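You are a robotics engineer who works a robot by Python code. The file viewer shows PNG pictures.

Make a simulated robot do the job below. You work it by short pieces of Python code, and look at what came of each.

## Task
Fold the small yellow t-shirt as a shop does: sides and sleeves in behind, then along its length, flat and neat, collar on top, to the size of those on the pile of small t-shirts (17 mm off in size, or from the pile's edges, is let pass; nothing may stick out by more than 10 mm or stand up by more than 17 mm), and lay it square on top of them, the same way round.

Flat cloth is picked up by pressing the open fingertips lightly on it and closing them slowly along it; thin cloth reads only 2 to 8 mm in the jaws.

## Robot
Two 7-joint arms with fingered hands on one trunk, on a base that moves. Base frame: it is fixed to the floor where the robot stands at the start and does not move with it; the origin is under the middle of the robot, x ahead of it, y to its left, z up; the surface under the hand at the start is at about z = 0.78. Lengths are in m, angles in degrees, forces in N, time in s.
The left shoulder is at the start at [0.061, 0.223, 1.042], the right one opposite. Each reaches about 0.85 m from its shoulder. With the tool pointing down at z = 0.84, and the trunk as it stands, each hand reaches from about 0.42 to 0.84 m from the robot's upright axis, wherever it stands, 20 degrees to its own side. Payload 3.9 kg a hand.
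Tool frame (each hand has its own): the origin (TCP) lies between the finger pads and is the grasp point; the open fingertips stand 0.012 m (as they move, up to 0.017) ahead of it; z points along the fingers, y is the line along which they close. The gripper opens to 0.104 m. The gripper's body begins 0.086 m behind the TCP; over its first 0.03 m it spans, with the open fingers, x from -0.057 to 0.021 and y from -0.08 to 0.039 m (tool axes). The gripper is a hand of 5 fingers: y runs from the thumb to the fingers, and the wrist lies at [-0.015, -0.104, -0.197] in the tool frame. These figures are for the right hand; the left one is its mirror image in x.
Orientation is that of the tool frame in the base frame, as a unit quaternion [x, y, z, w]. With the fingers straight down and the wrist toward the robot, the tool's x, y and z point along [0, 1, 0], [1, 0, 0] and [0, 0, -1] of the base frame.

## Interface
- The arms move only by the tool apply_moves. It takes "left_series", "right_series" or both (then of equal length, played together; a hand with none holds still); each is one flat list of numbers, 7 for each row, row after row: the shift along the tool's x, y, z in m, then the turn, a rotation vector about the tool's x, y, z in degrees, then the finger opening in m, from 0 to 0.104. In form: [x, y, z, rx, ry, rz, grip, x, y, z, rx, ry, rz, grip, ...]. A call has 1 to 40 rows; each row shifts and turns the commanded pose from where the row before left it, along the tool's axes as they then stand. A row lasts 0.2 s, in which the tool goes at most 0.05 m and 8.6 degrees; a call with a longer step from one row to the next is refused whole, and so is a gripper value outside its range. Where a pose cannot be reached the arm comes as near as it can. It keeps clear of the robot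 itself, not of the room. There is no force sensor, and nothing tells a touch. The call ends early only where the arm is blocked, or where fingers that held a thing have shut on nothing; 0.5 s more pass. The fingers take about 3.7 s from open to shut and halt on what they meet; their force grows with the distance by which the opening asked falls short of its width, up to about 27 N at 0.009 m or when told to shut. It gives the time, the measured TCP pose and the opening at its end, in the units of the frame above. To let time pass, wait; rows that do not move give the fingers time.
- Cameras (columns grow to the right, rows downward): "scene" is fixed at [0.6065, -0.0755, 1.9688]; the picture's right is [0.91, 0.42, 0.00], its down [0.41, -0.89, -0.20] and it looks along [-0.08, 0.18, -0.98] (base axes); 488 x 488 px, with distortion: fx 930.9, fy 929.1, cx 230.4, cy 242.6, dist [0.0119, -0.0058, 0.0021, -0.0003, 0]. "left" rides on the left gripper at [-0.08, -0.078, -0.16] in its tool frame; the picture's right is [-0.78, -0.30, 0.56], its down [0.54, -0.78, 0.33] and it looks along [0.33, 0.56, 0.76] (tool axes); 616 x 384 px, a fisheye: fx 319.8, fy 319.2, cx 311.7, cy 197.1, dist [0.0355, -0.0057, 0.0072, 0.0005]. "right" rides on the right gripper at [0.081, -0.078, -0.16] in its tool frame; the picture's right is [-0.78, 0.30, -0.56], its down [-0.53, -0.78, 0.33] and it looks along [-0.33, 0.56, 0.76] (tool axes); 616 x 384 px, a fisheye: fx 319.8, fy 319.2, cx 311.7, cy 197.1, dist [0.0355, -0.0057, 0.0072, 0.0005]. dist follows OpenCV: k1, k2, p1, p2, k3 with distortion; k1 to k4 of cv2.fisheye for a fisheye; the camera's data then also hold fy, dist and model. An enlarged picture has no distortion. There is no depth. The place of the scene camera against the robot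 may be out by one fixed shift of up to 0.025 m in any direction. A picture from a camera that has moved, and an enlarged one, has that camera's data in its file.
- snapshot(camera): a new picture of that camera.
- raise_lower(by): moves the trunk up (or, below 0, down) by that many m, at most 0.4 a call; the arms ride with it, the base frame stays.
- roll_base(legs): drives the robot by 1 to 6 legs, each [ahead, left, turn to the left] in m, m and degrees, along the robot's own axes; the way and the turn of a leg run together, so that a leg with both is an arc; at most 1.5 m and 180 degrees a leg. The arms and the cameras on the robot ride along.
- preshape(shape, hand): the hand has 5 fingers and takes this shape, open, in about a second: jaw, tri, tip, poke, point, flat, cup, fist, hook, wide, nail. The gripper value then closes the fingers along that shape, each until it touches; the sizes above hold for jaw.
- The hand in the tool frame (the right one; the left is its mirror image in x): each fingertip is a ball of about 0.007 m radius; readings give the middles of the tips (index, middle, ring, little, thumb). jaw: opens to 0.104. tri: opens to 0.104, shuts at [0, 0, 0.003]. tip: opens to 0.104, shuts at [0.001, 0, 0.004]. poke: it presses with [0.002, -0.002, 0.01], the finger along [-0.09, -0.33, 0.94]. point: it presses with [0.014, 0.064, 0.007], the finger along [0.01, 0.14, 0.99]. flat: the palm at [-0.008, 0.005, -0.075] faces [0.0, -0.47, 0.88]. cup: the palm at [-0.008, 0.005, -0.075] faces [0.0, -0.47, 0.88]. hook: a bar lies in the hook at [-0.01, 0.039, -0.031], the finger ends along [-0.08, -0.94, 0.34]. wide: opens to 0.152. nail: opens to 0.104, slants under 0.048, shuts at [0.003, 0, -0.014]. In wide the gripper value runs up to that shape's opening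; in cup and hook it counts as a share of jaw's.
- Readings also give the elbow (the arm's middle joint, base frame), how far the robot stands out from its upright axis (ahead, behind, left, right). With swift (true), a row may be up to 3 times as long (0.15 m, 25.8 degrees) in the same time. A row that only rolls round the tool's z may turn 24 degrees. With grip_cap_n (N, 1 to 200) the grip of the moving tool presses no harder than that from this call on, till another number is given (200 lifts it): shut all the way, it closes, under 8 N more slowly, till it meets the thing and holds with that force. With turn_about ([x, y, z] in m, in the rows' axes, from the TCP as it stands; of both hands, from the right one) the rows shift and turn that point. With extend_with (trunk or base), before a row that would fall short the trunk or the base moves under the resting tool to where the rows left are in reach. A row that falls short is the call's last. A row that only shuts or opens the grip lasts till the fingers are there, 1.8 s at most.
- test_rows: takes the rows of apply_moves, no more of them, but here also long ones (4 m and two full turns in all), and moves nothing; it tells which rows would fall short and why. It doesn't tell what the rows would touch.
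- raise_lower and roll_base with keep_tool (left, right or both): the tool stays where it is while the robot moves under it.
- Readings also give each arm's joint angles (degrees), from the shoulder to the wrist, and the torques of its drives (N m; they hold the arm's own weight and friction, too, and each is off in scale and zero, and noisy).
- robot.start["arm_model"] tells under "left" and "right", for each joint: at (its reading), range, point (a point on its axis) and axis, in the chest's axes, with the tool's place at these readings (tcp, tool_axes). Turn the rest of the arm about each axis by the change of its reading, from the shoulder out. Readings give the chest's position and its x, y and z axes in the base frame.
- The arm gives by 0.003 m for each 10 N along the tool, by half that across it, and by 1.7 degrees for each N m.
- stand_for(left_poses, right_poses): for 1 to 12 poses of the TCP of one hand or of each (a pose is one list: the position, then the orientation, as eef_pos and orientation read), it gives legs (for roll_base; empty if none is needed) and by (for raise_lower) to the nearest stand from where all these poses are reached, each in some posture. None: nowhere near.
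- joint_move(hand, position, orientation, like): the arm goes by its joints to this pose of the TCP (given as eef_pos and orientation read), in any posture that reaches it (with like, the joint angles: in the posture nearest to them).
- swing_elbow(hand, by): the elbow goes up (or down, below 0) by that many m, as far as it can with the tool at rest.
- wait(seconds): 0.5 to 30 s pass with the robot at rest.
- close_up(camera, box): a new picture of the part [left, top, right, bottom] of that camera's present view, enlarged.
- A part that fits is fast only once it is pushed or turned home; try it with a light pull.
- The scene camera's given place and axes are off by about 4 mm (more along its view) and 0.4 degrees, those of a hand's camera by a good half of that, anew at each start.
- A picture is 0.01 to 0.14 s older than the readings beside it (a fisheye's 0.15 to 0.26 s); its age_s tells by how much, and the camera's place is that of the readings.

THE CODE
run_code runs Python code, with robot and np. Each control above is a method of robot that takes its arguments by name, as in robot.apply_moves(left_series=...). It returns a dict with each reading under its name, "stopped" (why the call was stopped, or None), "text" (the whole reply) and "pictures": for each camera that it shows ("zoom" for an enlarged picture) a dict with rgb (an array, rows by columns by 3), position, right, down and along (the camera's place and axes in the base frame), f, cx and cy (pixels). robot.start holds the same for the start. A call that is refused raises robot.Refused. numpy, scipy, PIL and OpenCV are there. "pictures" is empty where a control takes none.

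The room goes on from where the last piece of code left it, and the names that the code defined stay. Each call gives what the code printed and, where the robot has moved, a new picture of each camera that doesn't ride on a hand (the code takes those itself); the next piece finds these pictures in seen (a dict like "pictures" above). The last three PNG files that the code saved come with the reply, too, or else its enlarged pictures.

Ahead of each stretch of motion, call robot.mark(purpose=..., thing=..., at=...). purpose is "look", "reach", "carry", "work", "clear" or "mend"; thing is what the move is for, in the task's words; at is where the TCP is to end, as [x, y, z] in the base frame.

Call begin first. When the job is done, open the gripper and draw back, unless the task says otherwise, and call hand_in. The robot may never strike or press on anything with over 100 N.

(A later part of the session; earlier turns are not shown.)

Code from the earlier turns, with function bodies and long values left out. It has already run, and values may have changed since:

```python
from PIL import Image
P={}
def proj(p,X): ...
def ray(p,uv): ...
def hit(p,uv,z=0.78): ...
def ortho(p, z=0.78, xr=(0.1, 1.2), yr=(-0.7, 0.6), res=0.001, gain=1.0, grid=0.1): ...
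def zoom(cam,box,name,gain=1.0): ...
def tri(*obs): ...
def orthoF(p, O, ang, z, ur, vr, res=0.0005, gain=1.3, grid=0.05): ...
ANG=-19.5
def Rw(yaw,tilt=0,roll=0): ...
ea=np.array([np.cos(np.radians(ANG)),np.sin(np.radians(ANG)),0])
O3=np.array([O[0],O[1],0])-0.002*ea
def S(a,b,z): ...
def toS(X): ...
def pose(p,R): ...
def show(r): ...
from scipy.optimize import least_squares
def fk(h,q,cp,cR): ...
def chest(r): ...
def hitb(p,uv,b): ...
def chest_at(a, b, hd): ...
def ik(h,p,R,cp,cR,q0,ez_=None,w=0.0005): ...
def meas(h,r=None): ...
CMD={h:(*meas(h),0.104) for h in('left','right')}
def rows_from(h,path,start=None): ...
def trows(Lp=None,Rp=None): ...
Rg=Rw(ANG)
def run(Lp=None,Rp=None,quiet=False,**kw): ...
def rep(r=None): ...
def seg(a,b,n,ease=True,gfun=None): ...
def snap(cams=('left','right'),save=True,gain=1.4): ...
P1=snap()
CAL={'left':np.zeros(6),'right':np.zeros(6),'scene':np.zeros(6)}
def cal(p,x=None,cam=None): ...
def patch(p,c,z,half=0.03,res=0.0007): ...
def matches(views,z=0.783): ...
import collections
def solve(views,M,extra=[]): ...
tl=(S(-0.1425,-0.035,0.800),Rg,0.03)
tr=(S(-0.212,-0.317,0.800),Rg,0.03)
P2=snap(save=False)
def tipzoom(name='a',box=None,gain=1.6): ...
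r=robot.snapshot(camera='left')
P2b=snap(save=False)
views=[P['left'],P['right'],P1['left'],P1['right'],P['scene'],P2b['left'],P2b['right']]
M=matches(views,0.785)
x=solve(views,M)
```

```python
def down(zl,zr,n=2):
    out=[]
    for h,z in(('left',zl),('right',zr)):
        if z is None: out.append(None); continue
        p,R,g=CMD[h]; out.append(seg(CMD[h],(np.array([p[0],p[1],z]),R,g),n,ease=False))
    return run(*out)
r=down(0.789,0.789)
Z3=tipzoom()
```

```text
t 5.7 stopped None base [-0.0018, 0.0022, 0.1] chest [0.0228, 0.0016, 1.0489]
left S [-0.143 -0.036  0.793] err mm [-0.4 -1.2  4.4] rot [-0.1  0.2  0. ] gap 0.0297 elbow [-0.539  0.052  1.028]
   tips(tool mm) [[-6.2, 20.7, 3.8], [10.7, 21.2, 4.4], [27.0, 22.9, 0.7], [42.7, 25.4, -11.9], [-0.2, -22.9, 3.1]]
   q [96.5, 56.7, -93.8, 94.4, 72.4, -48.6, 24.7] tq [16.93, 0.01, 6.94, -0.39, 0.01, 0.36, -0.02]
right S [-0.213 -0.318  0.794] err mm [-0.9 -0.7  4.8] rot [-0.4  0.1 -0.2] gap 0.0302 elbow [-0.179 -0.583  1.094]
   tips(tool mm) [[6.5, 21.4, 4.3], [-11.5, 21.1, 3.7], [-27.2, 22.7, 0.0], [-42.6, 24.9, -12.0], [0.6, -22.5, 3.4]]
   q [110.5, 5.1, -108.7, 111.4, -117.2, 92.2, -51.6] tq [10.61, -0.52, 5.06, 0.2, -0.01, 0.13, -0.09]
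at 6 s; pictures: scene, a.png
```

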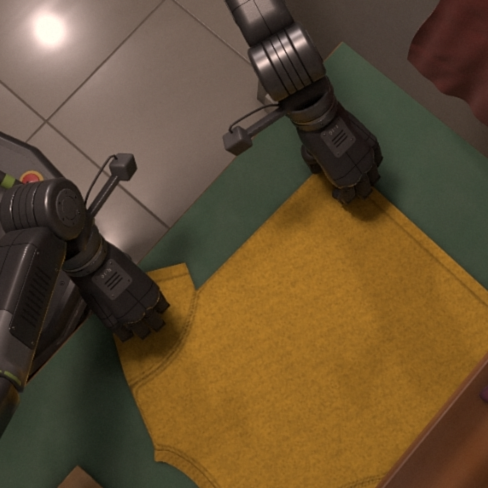

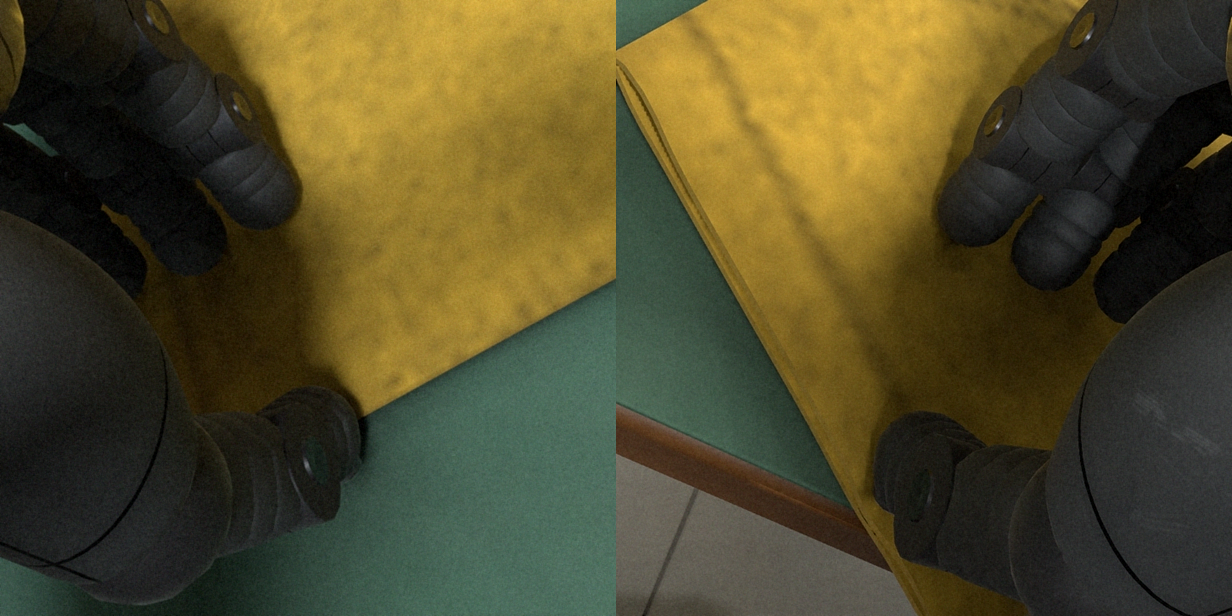

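```python
def closing(h,gs,sgn=1,k=0.5):
    p,R,g0=CMD[h]; return [(p+sgn*k*(g0-max(g,0.005))*R[:,1],R,g) for g in gs]
gs=[0.026,0.022,0.018,0.014,0.009,0.004,0.0,0.0]
robot.mark(purpose='work',thing='fold the near side and sleeve of the yellow t-shirt in',at=[float(v) for v in S(0.02,-0.317,0.803)])
r=run(closing('left',gs),closing('right',gs))
Z4=tipzoom()
```

```text
t 8.2 stopped None base [-0.0017, 0.0022, 0.1] chest [0.0232, 0.0016, 1.0487]
left S [-0.131 -0.037  0.791] err mm [-0.6 -2.3  2.5] rot [ 0. -0.  0.] gap 0.0022 elbow [-0.528  0.049  1.026]
   tips(tool mm) [[-6.8, 3.5, 1.9], [12.0, 4.2, 1.2], [26.8, 3.8, 1.0], [42.8, 6.1, -11.5], [1.3, 12.1, -6.6]]
   q [96.2, 54.6, -93.5, 91.6, 73.2, -48.5, 23.8] tq [20.3, 1.92, 7.79, 0.03, -0.26, 0.48, -0.07]
right S [-0.2   -0.318  0.793] err mm [-0.5 -0.6  4.2] rot [-0.6  0.  -0.1] gap 0.0045 elbow [-0.177 -0.588  1.094]
   tips(tool mm) [[6.8, 8.3, 4.4], [-12.7, 9.0, 3.2], [-26.9, 4.5, 0.5], [-43.2, 6.9, -12.1], [-2.3, 0.7, -0.5]]
   q [110.5, 6.0, -109.1, 110.0, -117.7, 91.0, -53.5] tq [11.15, -1.67, 6.02, 0.74, -0.21, -0.28, 0.09]
at 8 s; pictures: scene, a.png
```

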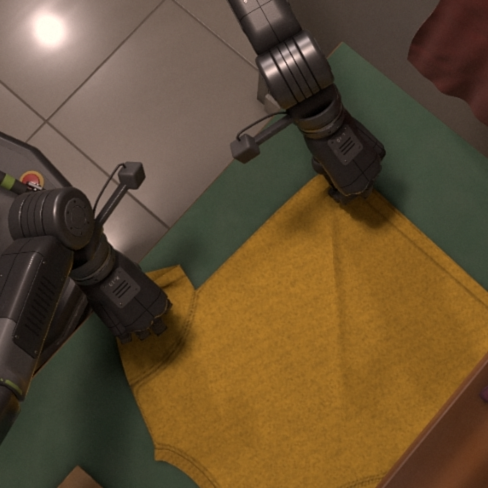

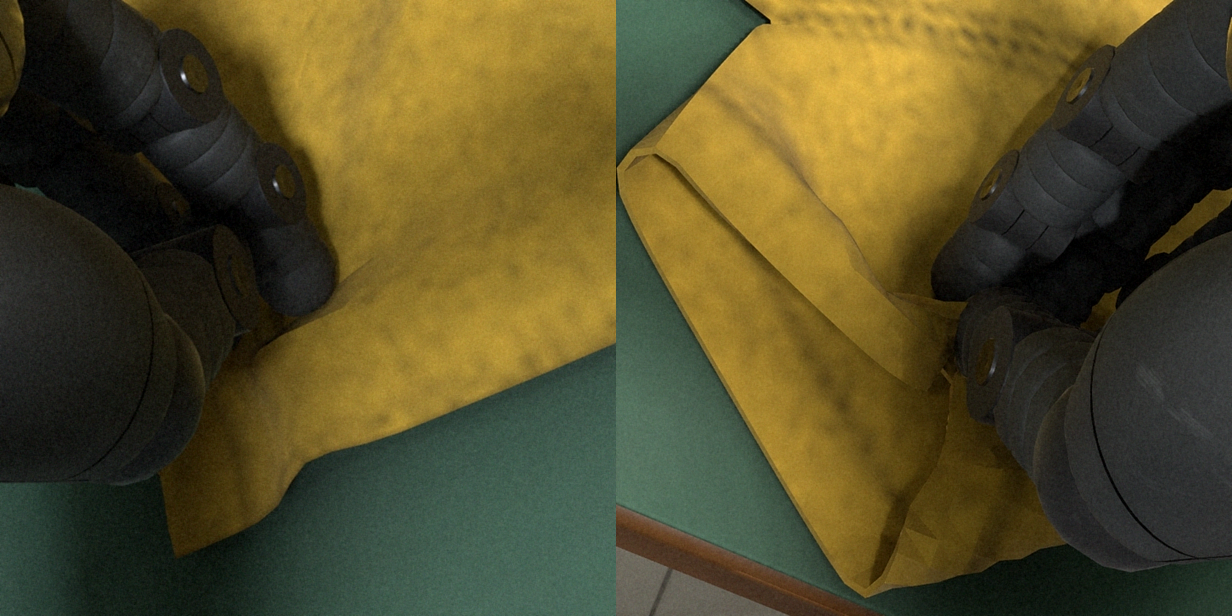

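```python
def tz(c,box,name,gam=0.6):
    p=robot.close_up(camera=c,box=box)['pictures']['zoom']; p['hand']=c
    im=(255*(p['rgb']/255.)**gam*1.15).clip(0,255).astype(np.uint8)
    if name: Image.fromarray(im).save(name+'.png')
    return p,im
p1,i1=tz('left',[275,200,365,290],None); p2,i2=tz('right',[258,200,348,290],None)
Image.fromarray(np.hstack([i1,i2])).save('a.png')
P3=snap()
```

```text
at 12 s; pictures: a.png, left.png, right.png
```

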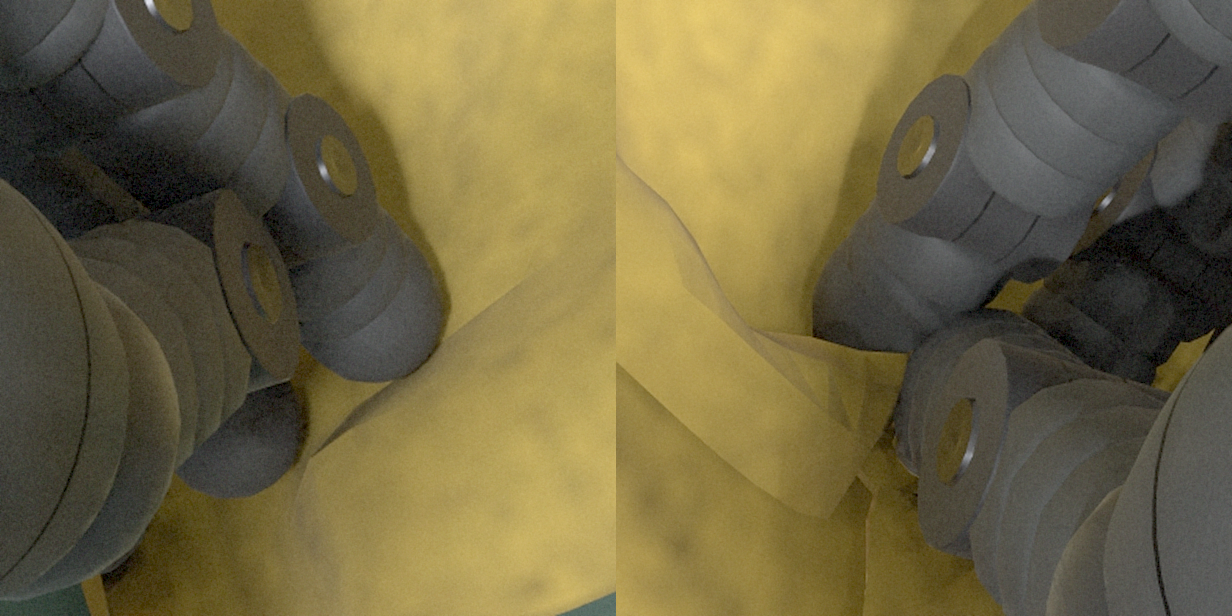

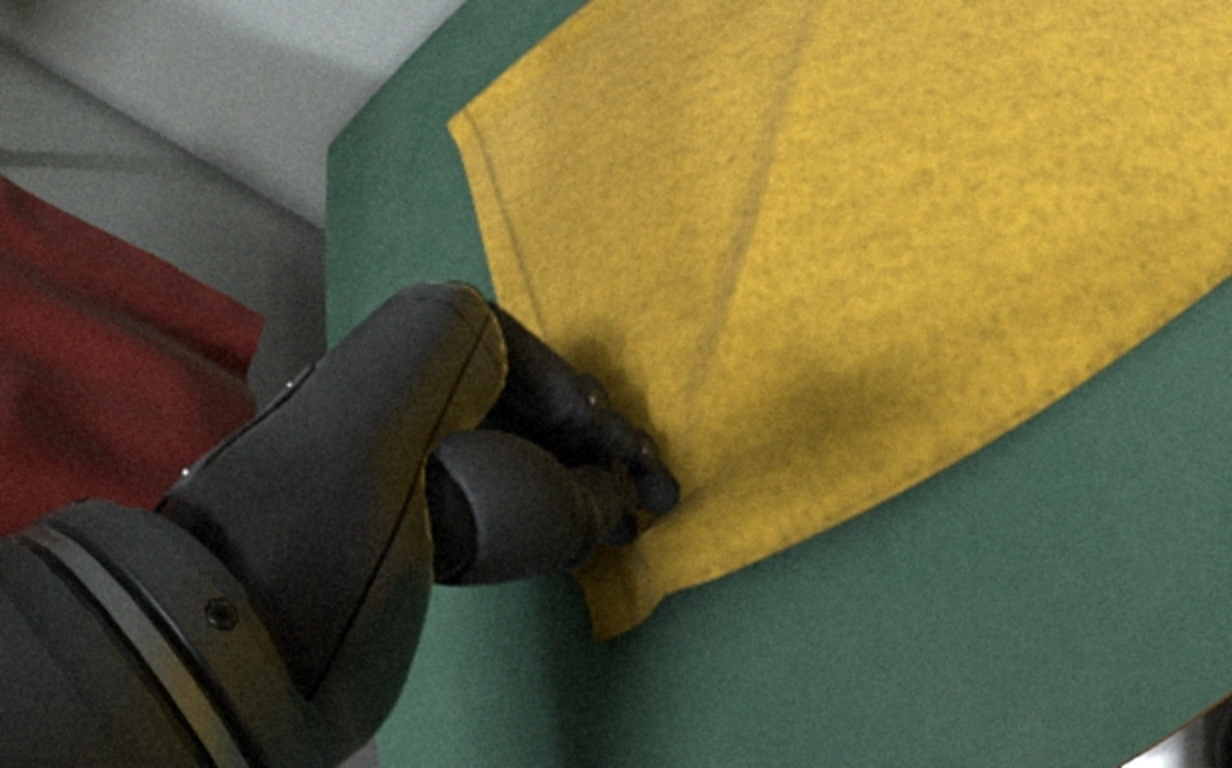

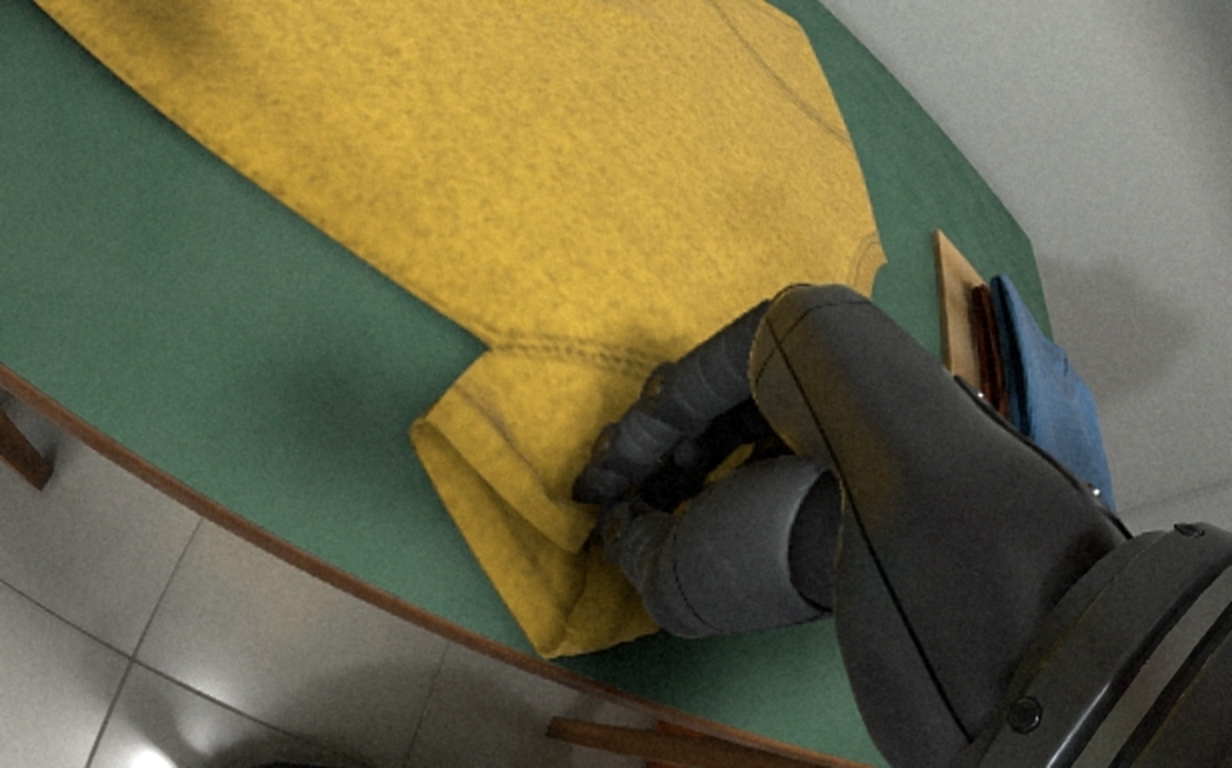

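```python
# contact says cloth top ~0.783 in told heights; refit the cameras with that and looser per-view errors
def solve(views,M,z0=783.0,sv=1.1):
    nv=len(views); names=[v.get('hand','scene') for v in views]; idx={'left':0,'right':6,'scene':12}
    G=collections.defaultdict(list)
    for m in M: G[(m[0],m[1])].append(m)
    def f(x):
        vs=[cal(v,x[idx[names[i]]:idx[names[i]]+6]+(x[19+6*i:25+6*i] if names[i]!='scene' else 0)) for i,v in enumerate(views)]
        z=x[18]/1000; e=[]
        for (i,j),ms in G.items():
            A=hit(vs[i],[m[2] for m in ms],z);B=hit(vs[j],[m[3] for m in ms],z)
            e.append(((A-B)[:,:2]*1000/0.8).ravel())
        pri=[x[0:3]/2.2,x[3:6]/0.22,x[6:9]/2.2,x[9:12]/0.22,x[12:15]/20,x[15:18]/0.4,[(x[18]-z0)/1.0]]
        for i in range(nv): pri+=[x[19+6*i:22+6*i]/sv,x[22+6*i:25+6*i]/0.1]
        return np.concatenate(e+pri)
    x0=np.zeros(19+6*nv); x0[18]=783; x0[12:15]=CAL['scene'][:3]
    s=least_squares(f,x0)
    print('L',s.x[:6],'R',s.x[6:12],'S',s.x[12:18],'z',s.x[18],'rms',np.sqrt(np.mean(s.fun**2)))
    return s.x
x=solve(views,M); print(x[19:].reshape(-1,6))
CAL['left'],CAL['right'],CAL['scene']=x[:6].copy(),x[6:12].copy(),x[12:18].copy()
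ZC=x[18]/1000
def omap(p,ar=(-0.3,0.3),br=(-0.5,0.05),z=None,res=0.0005,gain=1.3,grid=0.05): return orthoF(cal(p),O3,ANG,ZC if z is None else z,ar,br,res,gain,grid)
Image.fromarray(omap(P['scene'])).save('a.png')
Image.fromarray(np.hstack([omap(P3['left'],(-0.28,-0.04),(-0.15,0.03),res=0.0003,grid=0.02),omap(P3['right'],(-0.28,-0.04),(-0.40,-0.2),res=0.0003,grid=0.02)])).save('b.png')
```

```text
L [-1.055  1.675 -4.624 -0.039  0.05   0.135] R [ 1.693 -2.528  1.168 -0.053  0.025 -0.078] S [ 12.113   1.394 -17.924  -0.314  -0.042   0.126] z 782.0376137870777 rms 0.2704335606473627
[[ 0.295  0.607 -0.611  0.053 -0.021 -0.045]
 [ 0.096 -0.492  0.942 -0.02  -0.017 -0.013]
 [ 0.204  0.387  1.231 -0.069  0.001  0.019]
 [-1.31   0.668  1.578 -0.047 -0.03   0.01 ]
 [-0.     0.     0.    -0.     0.    -0.   ]
 [-0.763 -0.575 -1.775  0.008  0.03   0.054]
 [ 1.637 -0.809 -2.229  0.056  0.052 -0.013]]
at 12 s; pictures: a.png, b.png
```

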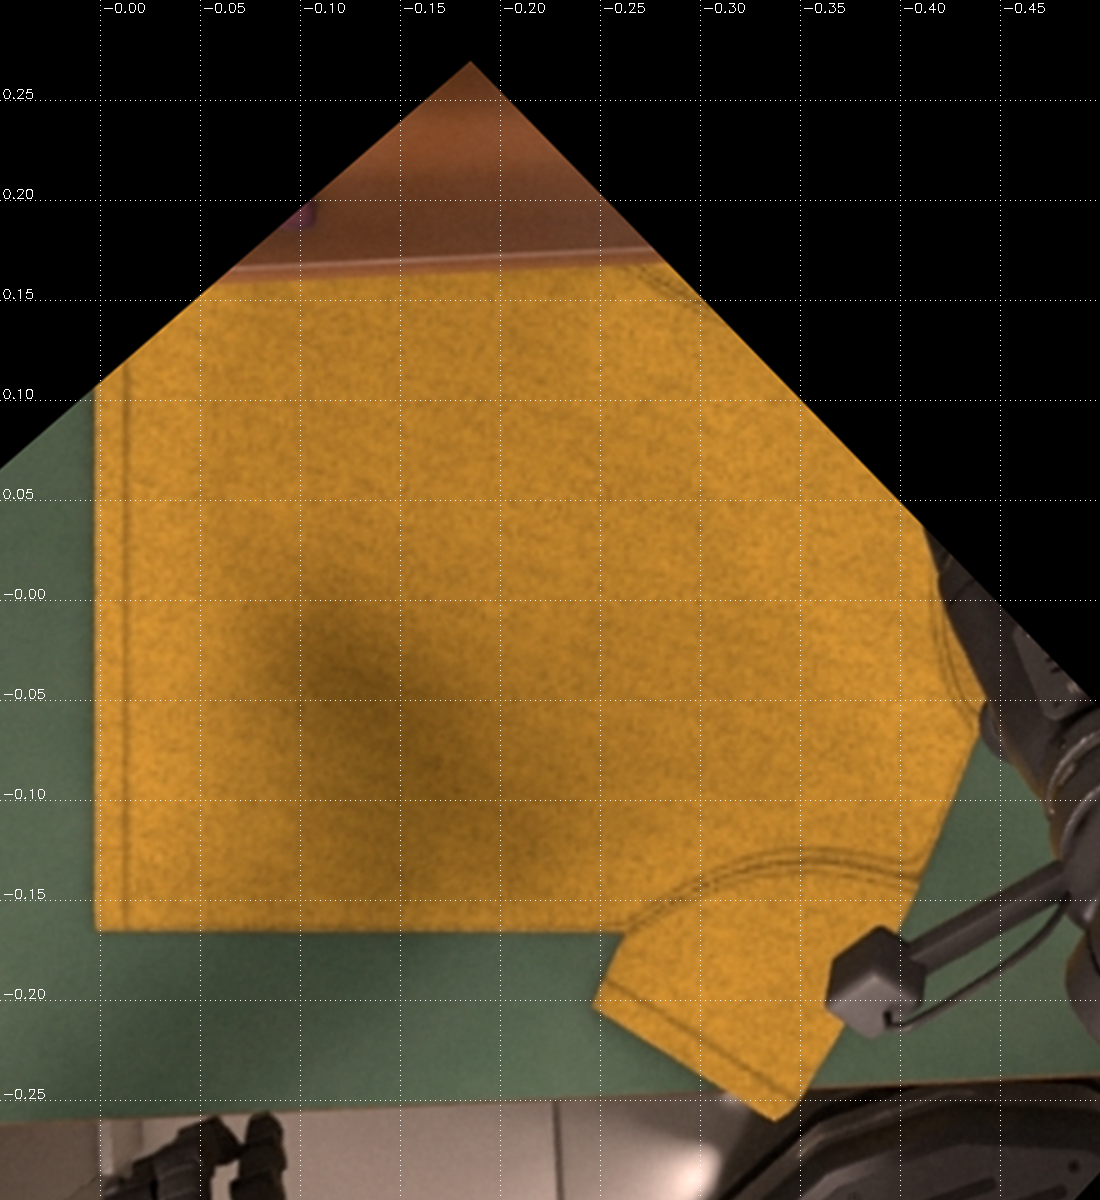

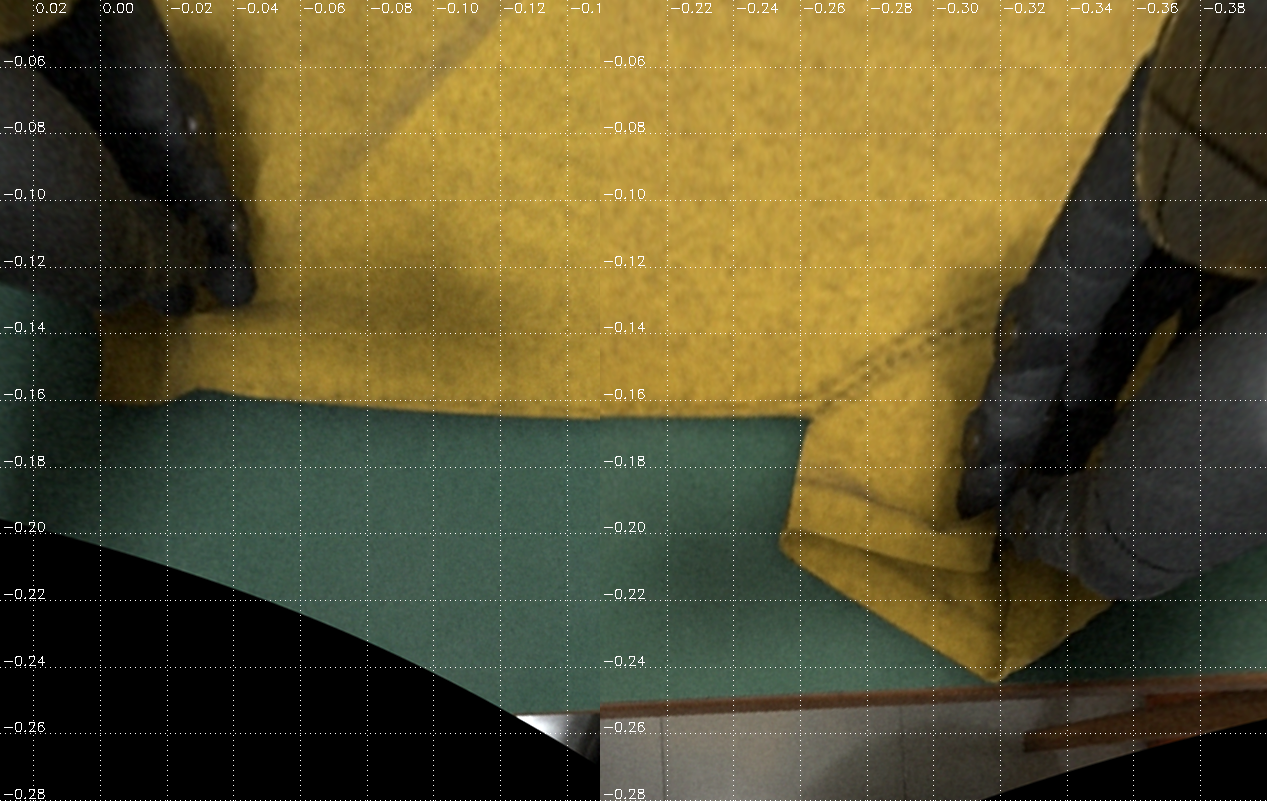

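```python
robot.mark(purpose='mend',thing='near hem corner of the yellow t-shirt (pinch missed, grip anew)',at=[float(v) for v in S(-0.138,-0.035,0.792)])
a0=CMD['left']; tl=(S(-0.138,-0.035,0.798),Rw(ANG,4),0.03)
Lp=seg(a0,(S(-0.132,-0.035,0.797),Rw(ANG,1),0.03),2,ease=False); Lp+=seg(Lp[-1],tl,4)
r=run(Lp)
Z5=tipzoom()
P4=snap(('left',),save=False)
Image.fromarray(omap(P4['left'],(-0.22,-0.04),(-0.15,0.03),res=0.0003,grid=0.02)).save('b.png')
```

```text
t 13.5 stopped None base [-0.0018, 0.0022, 0.1] chest [0.0237, 0.0019, 1.0486]
left S [-0.139 -0.036  0.8  ] err mm [-0.9 -1.5  1.6] rot [0.2 0.1 0.1] gap 0.0322 elbow [-0.548  0.055  1.026]
   tips(tool mm) [[-6.4, 22.0, 4.8], [10.6, 22.4, 3.9], [27.6, 22.0, 0.0], [43.5, 24.8, -12.2], [-0.2, -23.2, 1.5]]
   q [95.6, 58.3, -92.6, 96.5, 69.3, -45.7, 26.7] tq [19.77, 1.76, 9.33, 0.19, -0.1, 0.85, -0.03]
right S [-0.2   -0.316  0.793] err mm [-0.3  0.6  3.8] rot [-0.4  0.1 -0.2] gap 0.0028 elbow [-0.177 -0.588  1.094]
   tips(tool mm) [[6.6, 6.7, 2.8], [-12.7, 9.0, 3.2], [-26.9, 2.5, -0.5], [-43.0, 4.9, -12.1], [-1.6, 2.6, -1.0]]
   q [110.5, 6.0, -109.1, 110.0, -117.8, 90.9, -53.5] tq [10.82, -0.8, 5.27, 0.77, 0.23, 0.16, -0.07]
at 14 s; pictures: scene, a.png, b.png
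```

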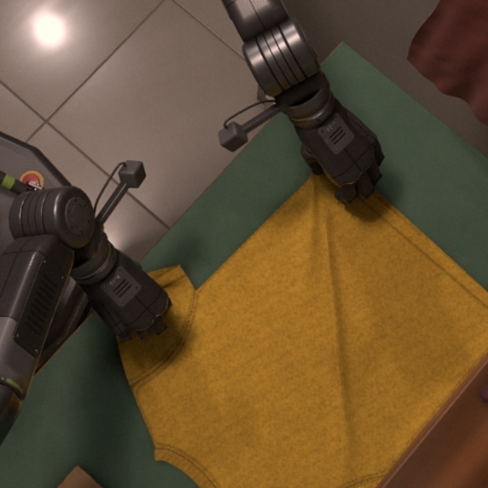

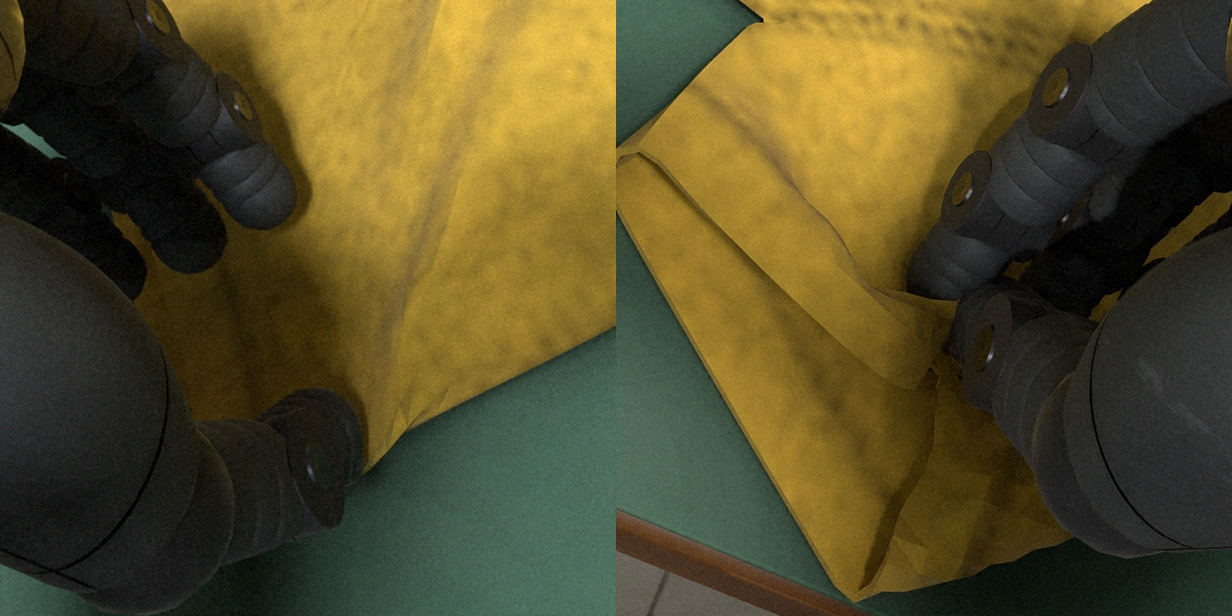

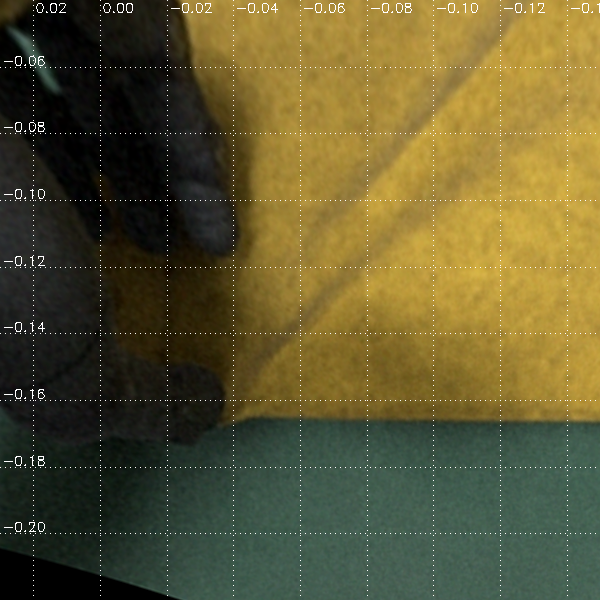

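```python
Lp=seg(CMD['left'],(S(-0.1425,-0.035,0.7885),Rw(ANG,5),0.03),3)
r=run(Lp)
Lp=[(S(-0.1425+0.65*(0.03-g),-0.035,0.7885),Rw(ANG,5+100*(0.03-g)),g) for g in (0.026,0.022,0.018,0.014)]
r=run(Lp)
Z5=tipzoom()
```

```text
t 14.6 stopped None base [-0.0018, 0.0022, 0.1] chest [0.0226, 0.0015, 1.0488]
left S [-0.142 -0.036  0.795] err mm [ 0.1 -1.4  6.7] rot [-0.  -0.2 -0. ] gap 0.0297 elbow [-0.555  0.056  1.023]
   tips(tool mm) [[-6.4, 22.0, 4.8], [10.6, 22.4, 3.9], [27.6, 22.0, 0.0], [43.5, 24.8, -12.2], [-0.1, -22.3, 2.4]]
   q [94.3, 59.4, -92.5, 97.5, 67.8, -43.8, 27.7] tq [14.21, 2.01, 5.19, -0.7, -0.12, 0.0, -0.08]
right S [-0.2   -0.317  0.793] err mm [-0.3  0.5  3.8] rot [-0.5  0.2 -0.1] gap 0.0028 elbow [-0.177 -0.588  1.094]
   tips(tool mm) [[6.6, 6.7, 2.8], [-12.7, 9.0, 3.2], [-26.9, 2.5, -0.5], [-43.0, 4.9, -12.1], [-1.6, 2.6, -1.0]]
   q [110.4, 6.0, -109.2, 109.8, -117.8, 90.8, -53.5] tq [10.82, -1.11, 5.17, 0.62, 0.41, 0.24, -0.17]
t 15.8 stopped None base [-0.0018, 0.0022, 0.1] chest [0.0231, 0.0021, 1.0486]
left S [-0.133 -0.036  0.792] err mm [-1.1 -1.3  3.1] rot [-0.1 -0.2 -0.1] gap 0.0123 elbow [-0.55   0.055  1.023]
   tips(tool mm) [[-5.8, 11.9, 3.1], [10.3, 10.6, 2.7], [27.8, 10.2, 0.6], [43.4, 11.7, -11.4], [-2.6, -2.1, -1.6]]
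   q [94.8, 58.5, -94.2, 96.5, 66.4, -41.2, 29.1] tq [18.26, 0.25, 7.8, 0.15, -0.17, 0.75, 0.03]
right S [-0.2   -0.316  0.793] err mm [-0.7  1.1  3.9] rot [-0.4  0.1 -0.2] gap 0.0022 elbow [-0.177 -0.588  1.094]
   tips(tool mm) [[4.5, 7.3, 3.7], [-12.7, 9.0, 3.2], [-26.8, 2.2, -0.3], [-43.0, 4.9, -12.1], [-3.8, 1.5, -1.9]]
   q [110.5, 5.9, -109.1, 109.9, -117.7, 90.9, -53.6] tq [10.65, -0.68, 4.94, 0.35, 0.36, 0.44, -0.08]
at 16 s; pictures: scene, a.png
```

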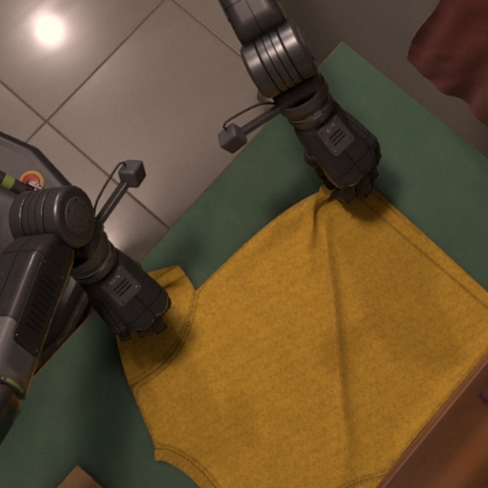

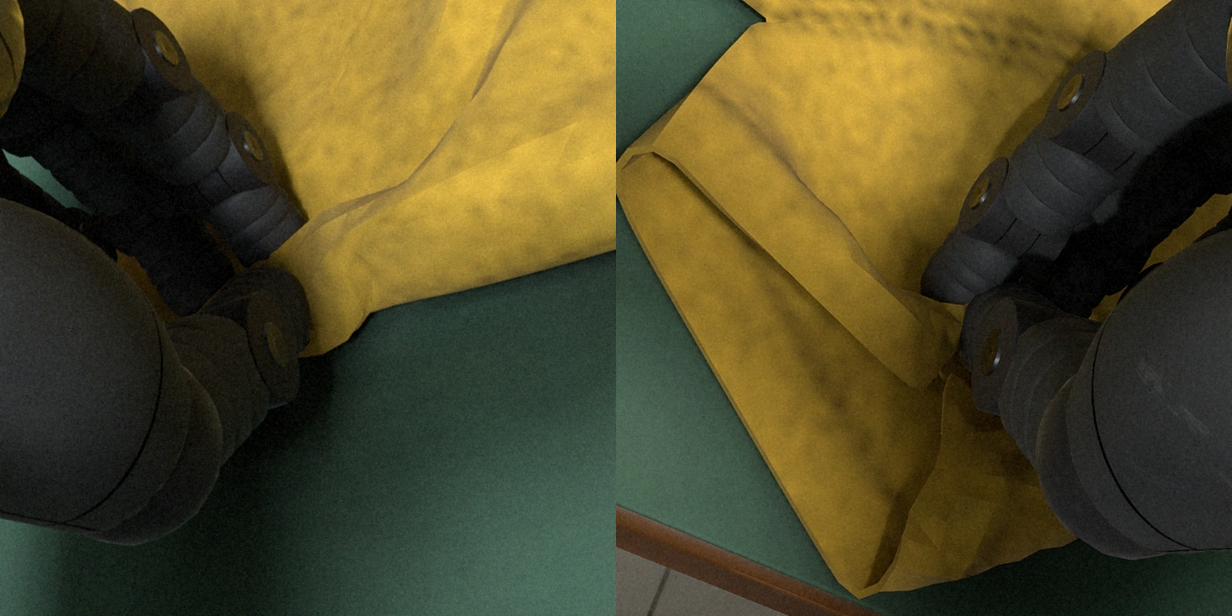

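```python
robot.mark(purpose='work',thing='fold the near side and sleeve of the yellow t-shirt in',at=[float(v) for v in S(0.016,-0.317,0.803)])
pl,Rl,_=CMD['left']; pr,Rr_,_=CMD['right']
Lp=[(pl+0.002*ea*i/2,Rl,g) for i,g in((1,0.008),(2,0.0),(2,0.0),(2,0.0))]; Rp=[(pr,Rr_,0.0)]*4
r=run(Lp,Rp,grip_cap_n=12)
def arc(a0,a1,b,z0,z1,H,ths,Rf,g=0.0,b1=None):
    out=[]
    for th in ths:
        s=0.5-0.5*np.cos(np.radians(th)); 
        out.append((S(a0+(a1-a0)*s,b if b1 is None else b+(b1-b)*s,z0+(z1-z0)*s+H*np.sin(np.radians(th))),Rf(th),g))
    return out
arcL=lambda ths: arc(-0.130,-0.056,-0.035,0.792,0.802,0.034,ths,lambda th:Rw(ANG,6.6-16*th/180))
arcR=lambda ths: arc(-0.1995,0.016,-0.317,0.792,0.802,0.088,ths,lambda th:Rw(ANG,-10*th/180))
ths=[6,15,26,38,50,60]
r=run(arcL(ths),arcR(ths))
Z5=tipzoom(); P5=snap()
```

```text
t 17.3 stopped None base [-0.0018, 0.0022, 0.1] chest [0.0223, 0.0014, 1.0486]
left S [-0.131 -0.036  0.792] err mm [-0.9 -1.3  3.8] rot [-0.1 -0.2 -0.1] gap 0.007 elbow [-0.548  0.055  1.023]
   tips(tool mm) [[-5.9, 10.5, 3.2], [10.9, 8.6, 3.0], [28.4, 5.5, 0.2], [42.9, 8.2, -11.6], [-1.3, -5.0, 0.8]]
   q [94.8, 58.1, -94.1, 95.8, 66.8, -41.1, 28.7] tq [17.73, 0.49, 6.98, -1.08, -0.4, 0.61, 0.05]
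right S [-0.2   -0.317  0.793] err mm [-0.6 -0.3  4.4] rot [-0.5 -0.1 -0.1] gap 0.0014 elbow [-0.177 -0.588  1.094]
   tips(tool mm) [[7.2, 6.1, 3.8], [-10.9, 9.5, 3.7], [-26.8, 2.2, -0.3], [-42.1, 3.9, -12.0], [-2.5, 0.9, -0.9]]
   q [110.5, 5.9, -109.1, 109.8, -117.6, 91.0, -53.7] tq [10.94, -1.52, 5.02, 0.2, 0.12, -0.08, 0.08]
t 19.7 stopped None base [-0.0018, 0.0022, 0.1] chest [0.0244, 0.0015, 1.0485]
left S [-0.112 -0.036  0.824] err mm [-0.5 -0.9  0.2] rot [-0.1 -0.   0. ] gap 0.007 elbow [-0.518  0.045  1.038]
   tips(tool mm) [[-5.9, 10.5, 3.2], [10.9, 8.6, 3.0], [27.9, 5.8, -0.1], [42.9, 8.2, -11.6], [-1.3, -5.0, 0.8]]
   q [99.3, 52.8, -92.3, 89.1, 75.9, -50.5, 22.0] tq [22.57, 0.88, 9.52, -0.89, -0.06, 0.85, -0.03]
right S [-0.147 -0.318  0.871] err mm [-1.3 -0.7  0.7] rot [-0.2 -0.  -0.1] gap 0.0011 elbow [-0.176 -0.625  1.131]
   tips(tool mm) [[5.9, 5.9, 3.9], [-10.9, 9.5, 3.7], [-26.8, 2.2, -0.3], [-42.1, 3.9, -12.0], [-2.5, 0.9, -0.9]]
   q [116.9, 12.4, -102.1, 102.6, -108.2, 89.4, -70.0] tq [13.94, -1.0, 7.63, -0.51, -0.48, 0.21, 0.02]
at 20 s; pictures: scene, a.png, left.png, right.png
```

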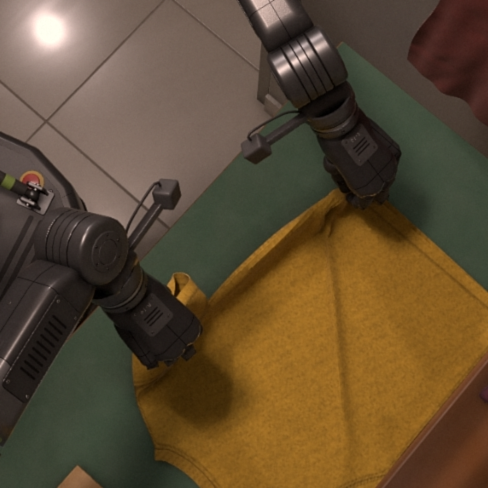

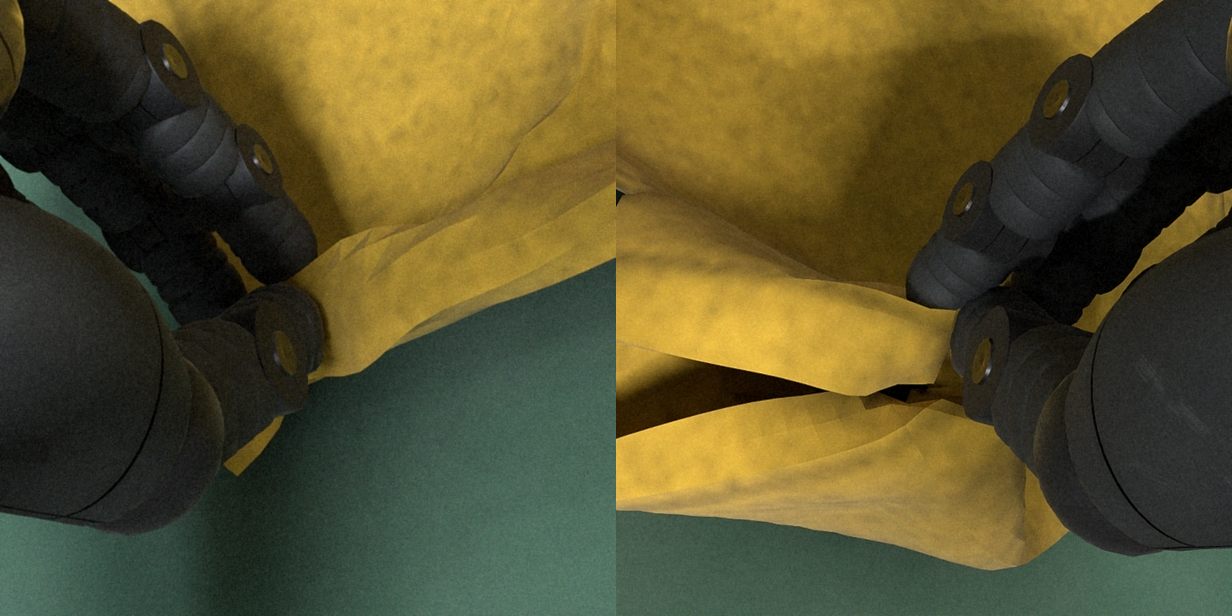

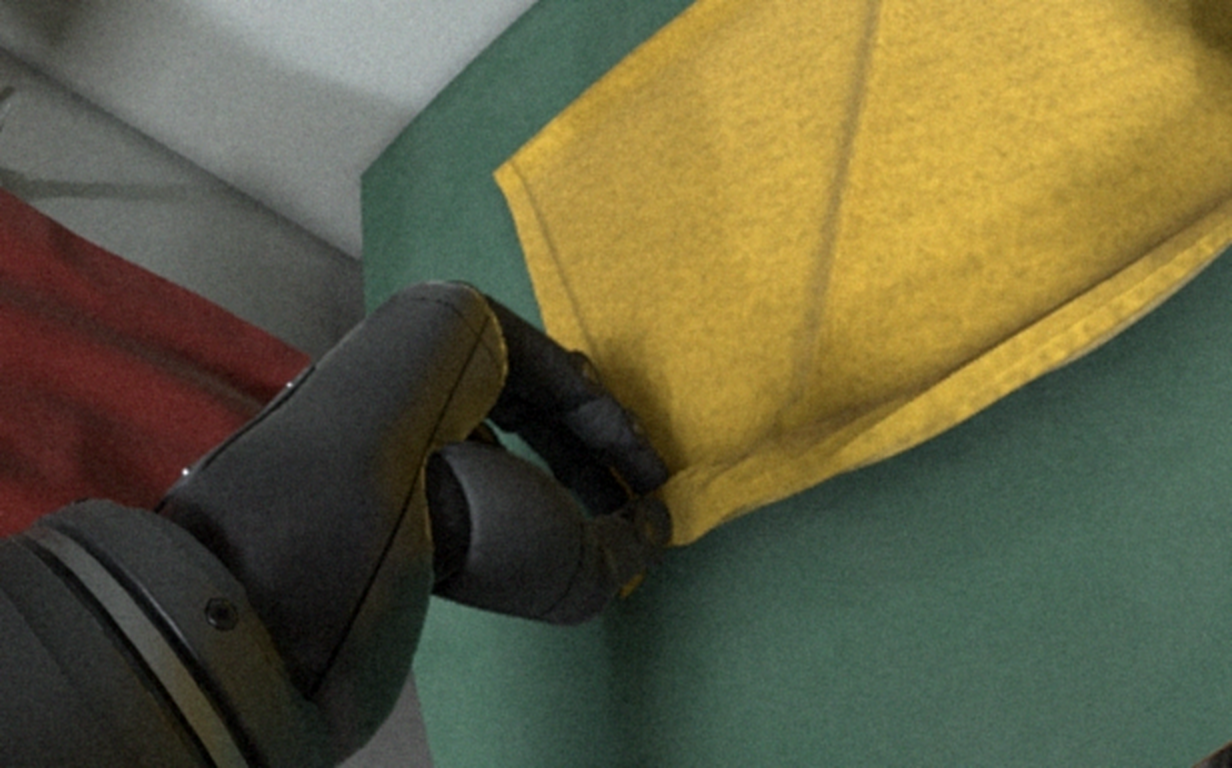

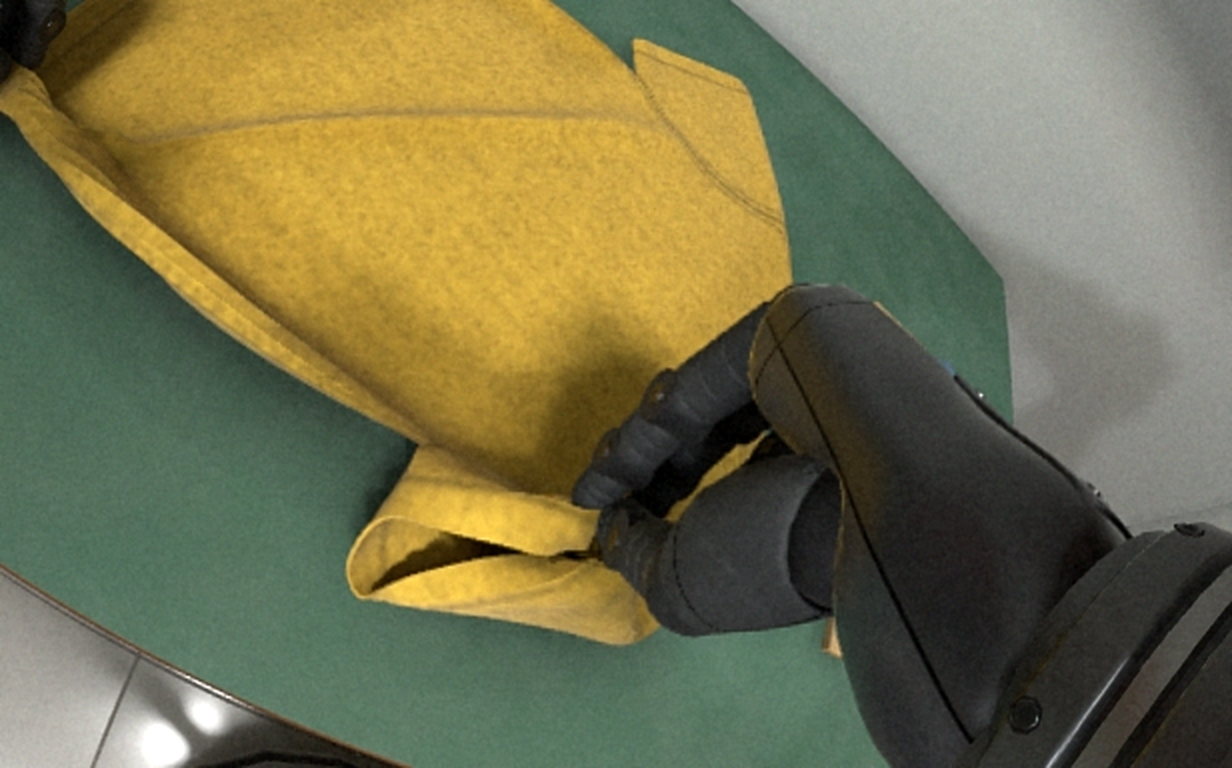

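```python
ths=[70,82,95,108,121,134,146,155]
r=run(arcL(ths),arcR(ths))
P6=snap(('left','right','scene'),save=False)
def big(p,name,gain=1.4):
    im=Image.fromarray(np.clip(p['rgb']*gain,0,255).astype(np.uint8)); im.resize((im.width*2,im.height*2),Image.LANCZOS).save(name+'.png')
big(P6['left'],'left');big(P6['right'],'right')
Image.fromarray(np.vstack([omap(P6[c],(-0.2,0.1),(-0.5,0.05),z=0.786) for c in('left','right')])).save('b.png')
```

```text
t 22.6 stopped None base [-0.0018, 0.0022, 0.1] chest [0.0249, 0.0011, 1.0492]
left S [-0.06  -0.036  0.816] err mm [-0.9 -1.3  0.3] rot [ 0.  -0.1  0. ] gap 0.0062 elbow [-0.443  0.005  1.041]
   tips(tool mm) [[-5.9, 10.5, 3.2], [10.9, 8.6, 3.0], [27.9, 5.8, -0.1], [42.8, 6.9, -12.5], [-1.3, -5.0, 0.8]]
   q [100.0, 37.9, -92.6, 66.3, 85.8, -58.0, 10.5] tq [26.67, 0.46, 8.2, -0.54, -0.02, 0.78, 0.07]
right S [ 0.005 -0.318  0.84 ] err mm [-1.1 -0.9  1.3] rot [ 0.1 -0.2 -0.2] gap 0.0011 elbow [-0.169 -0.621  1.087]
   tips(tool mm) [[5.9, 5.9, 3.9], [-10.9, 9.5, 3.7], [-26.8, 2.2, -0.3], [-42.1, 3.9, -12.0], [-2.5, 0.9, -0.9]]
   q [108.8, 12.0, -102.9, 69.1, -106.3, 76.4, -100.0] tq [17.37, -1.37, 7.14, -0.33, -0.43, -0.12, 0.03]
at 23 s; pictures: scene, left.png, right.png, b.png
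```

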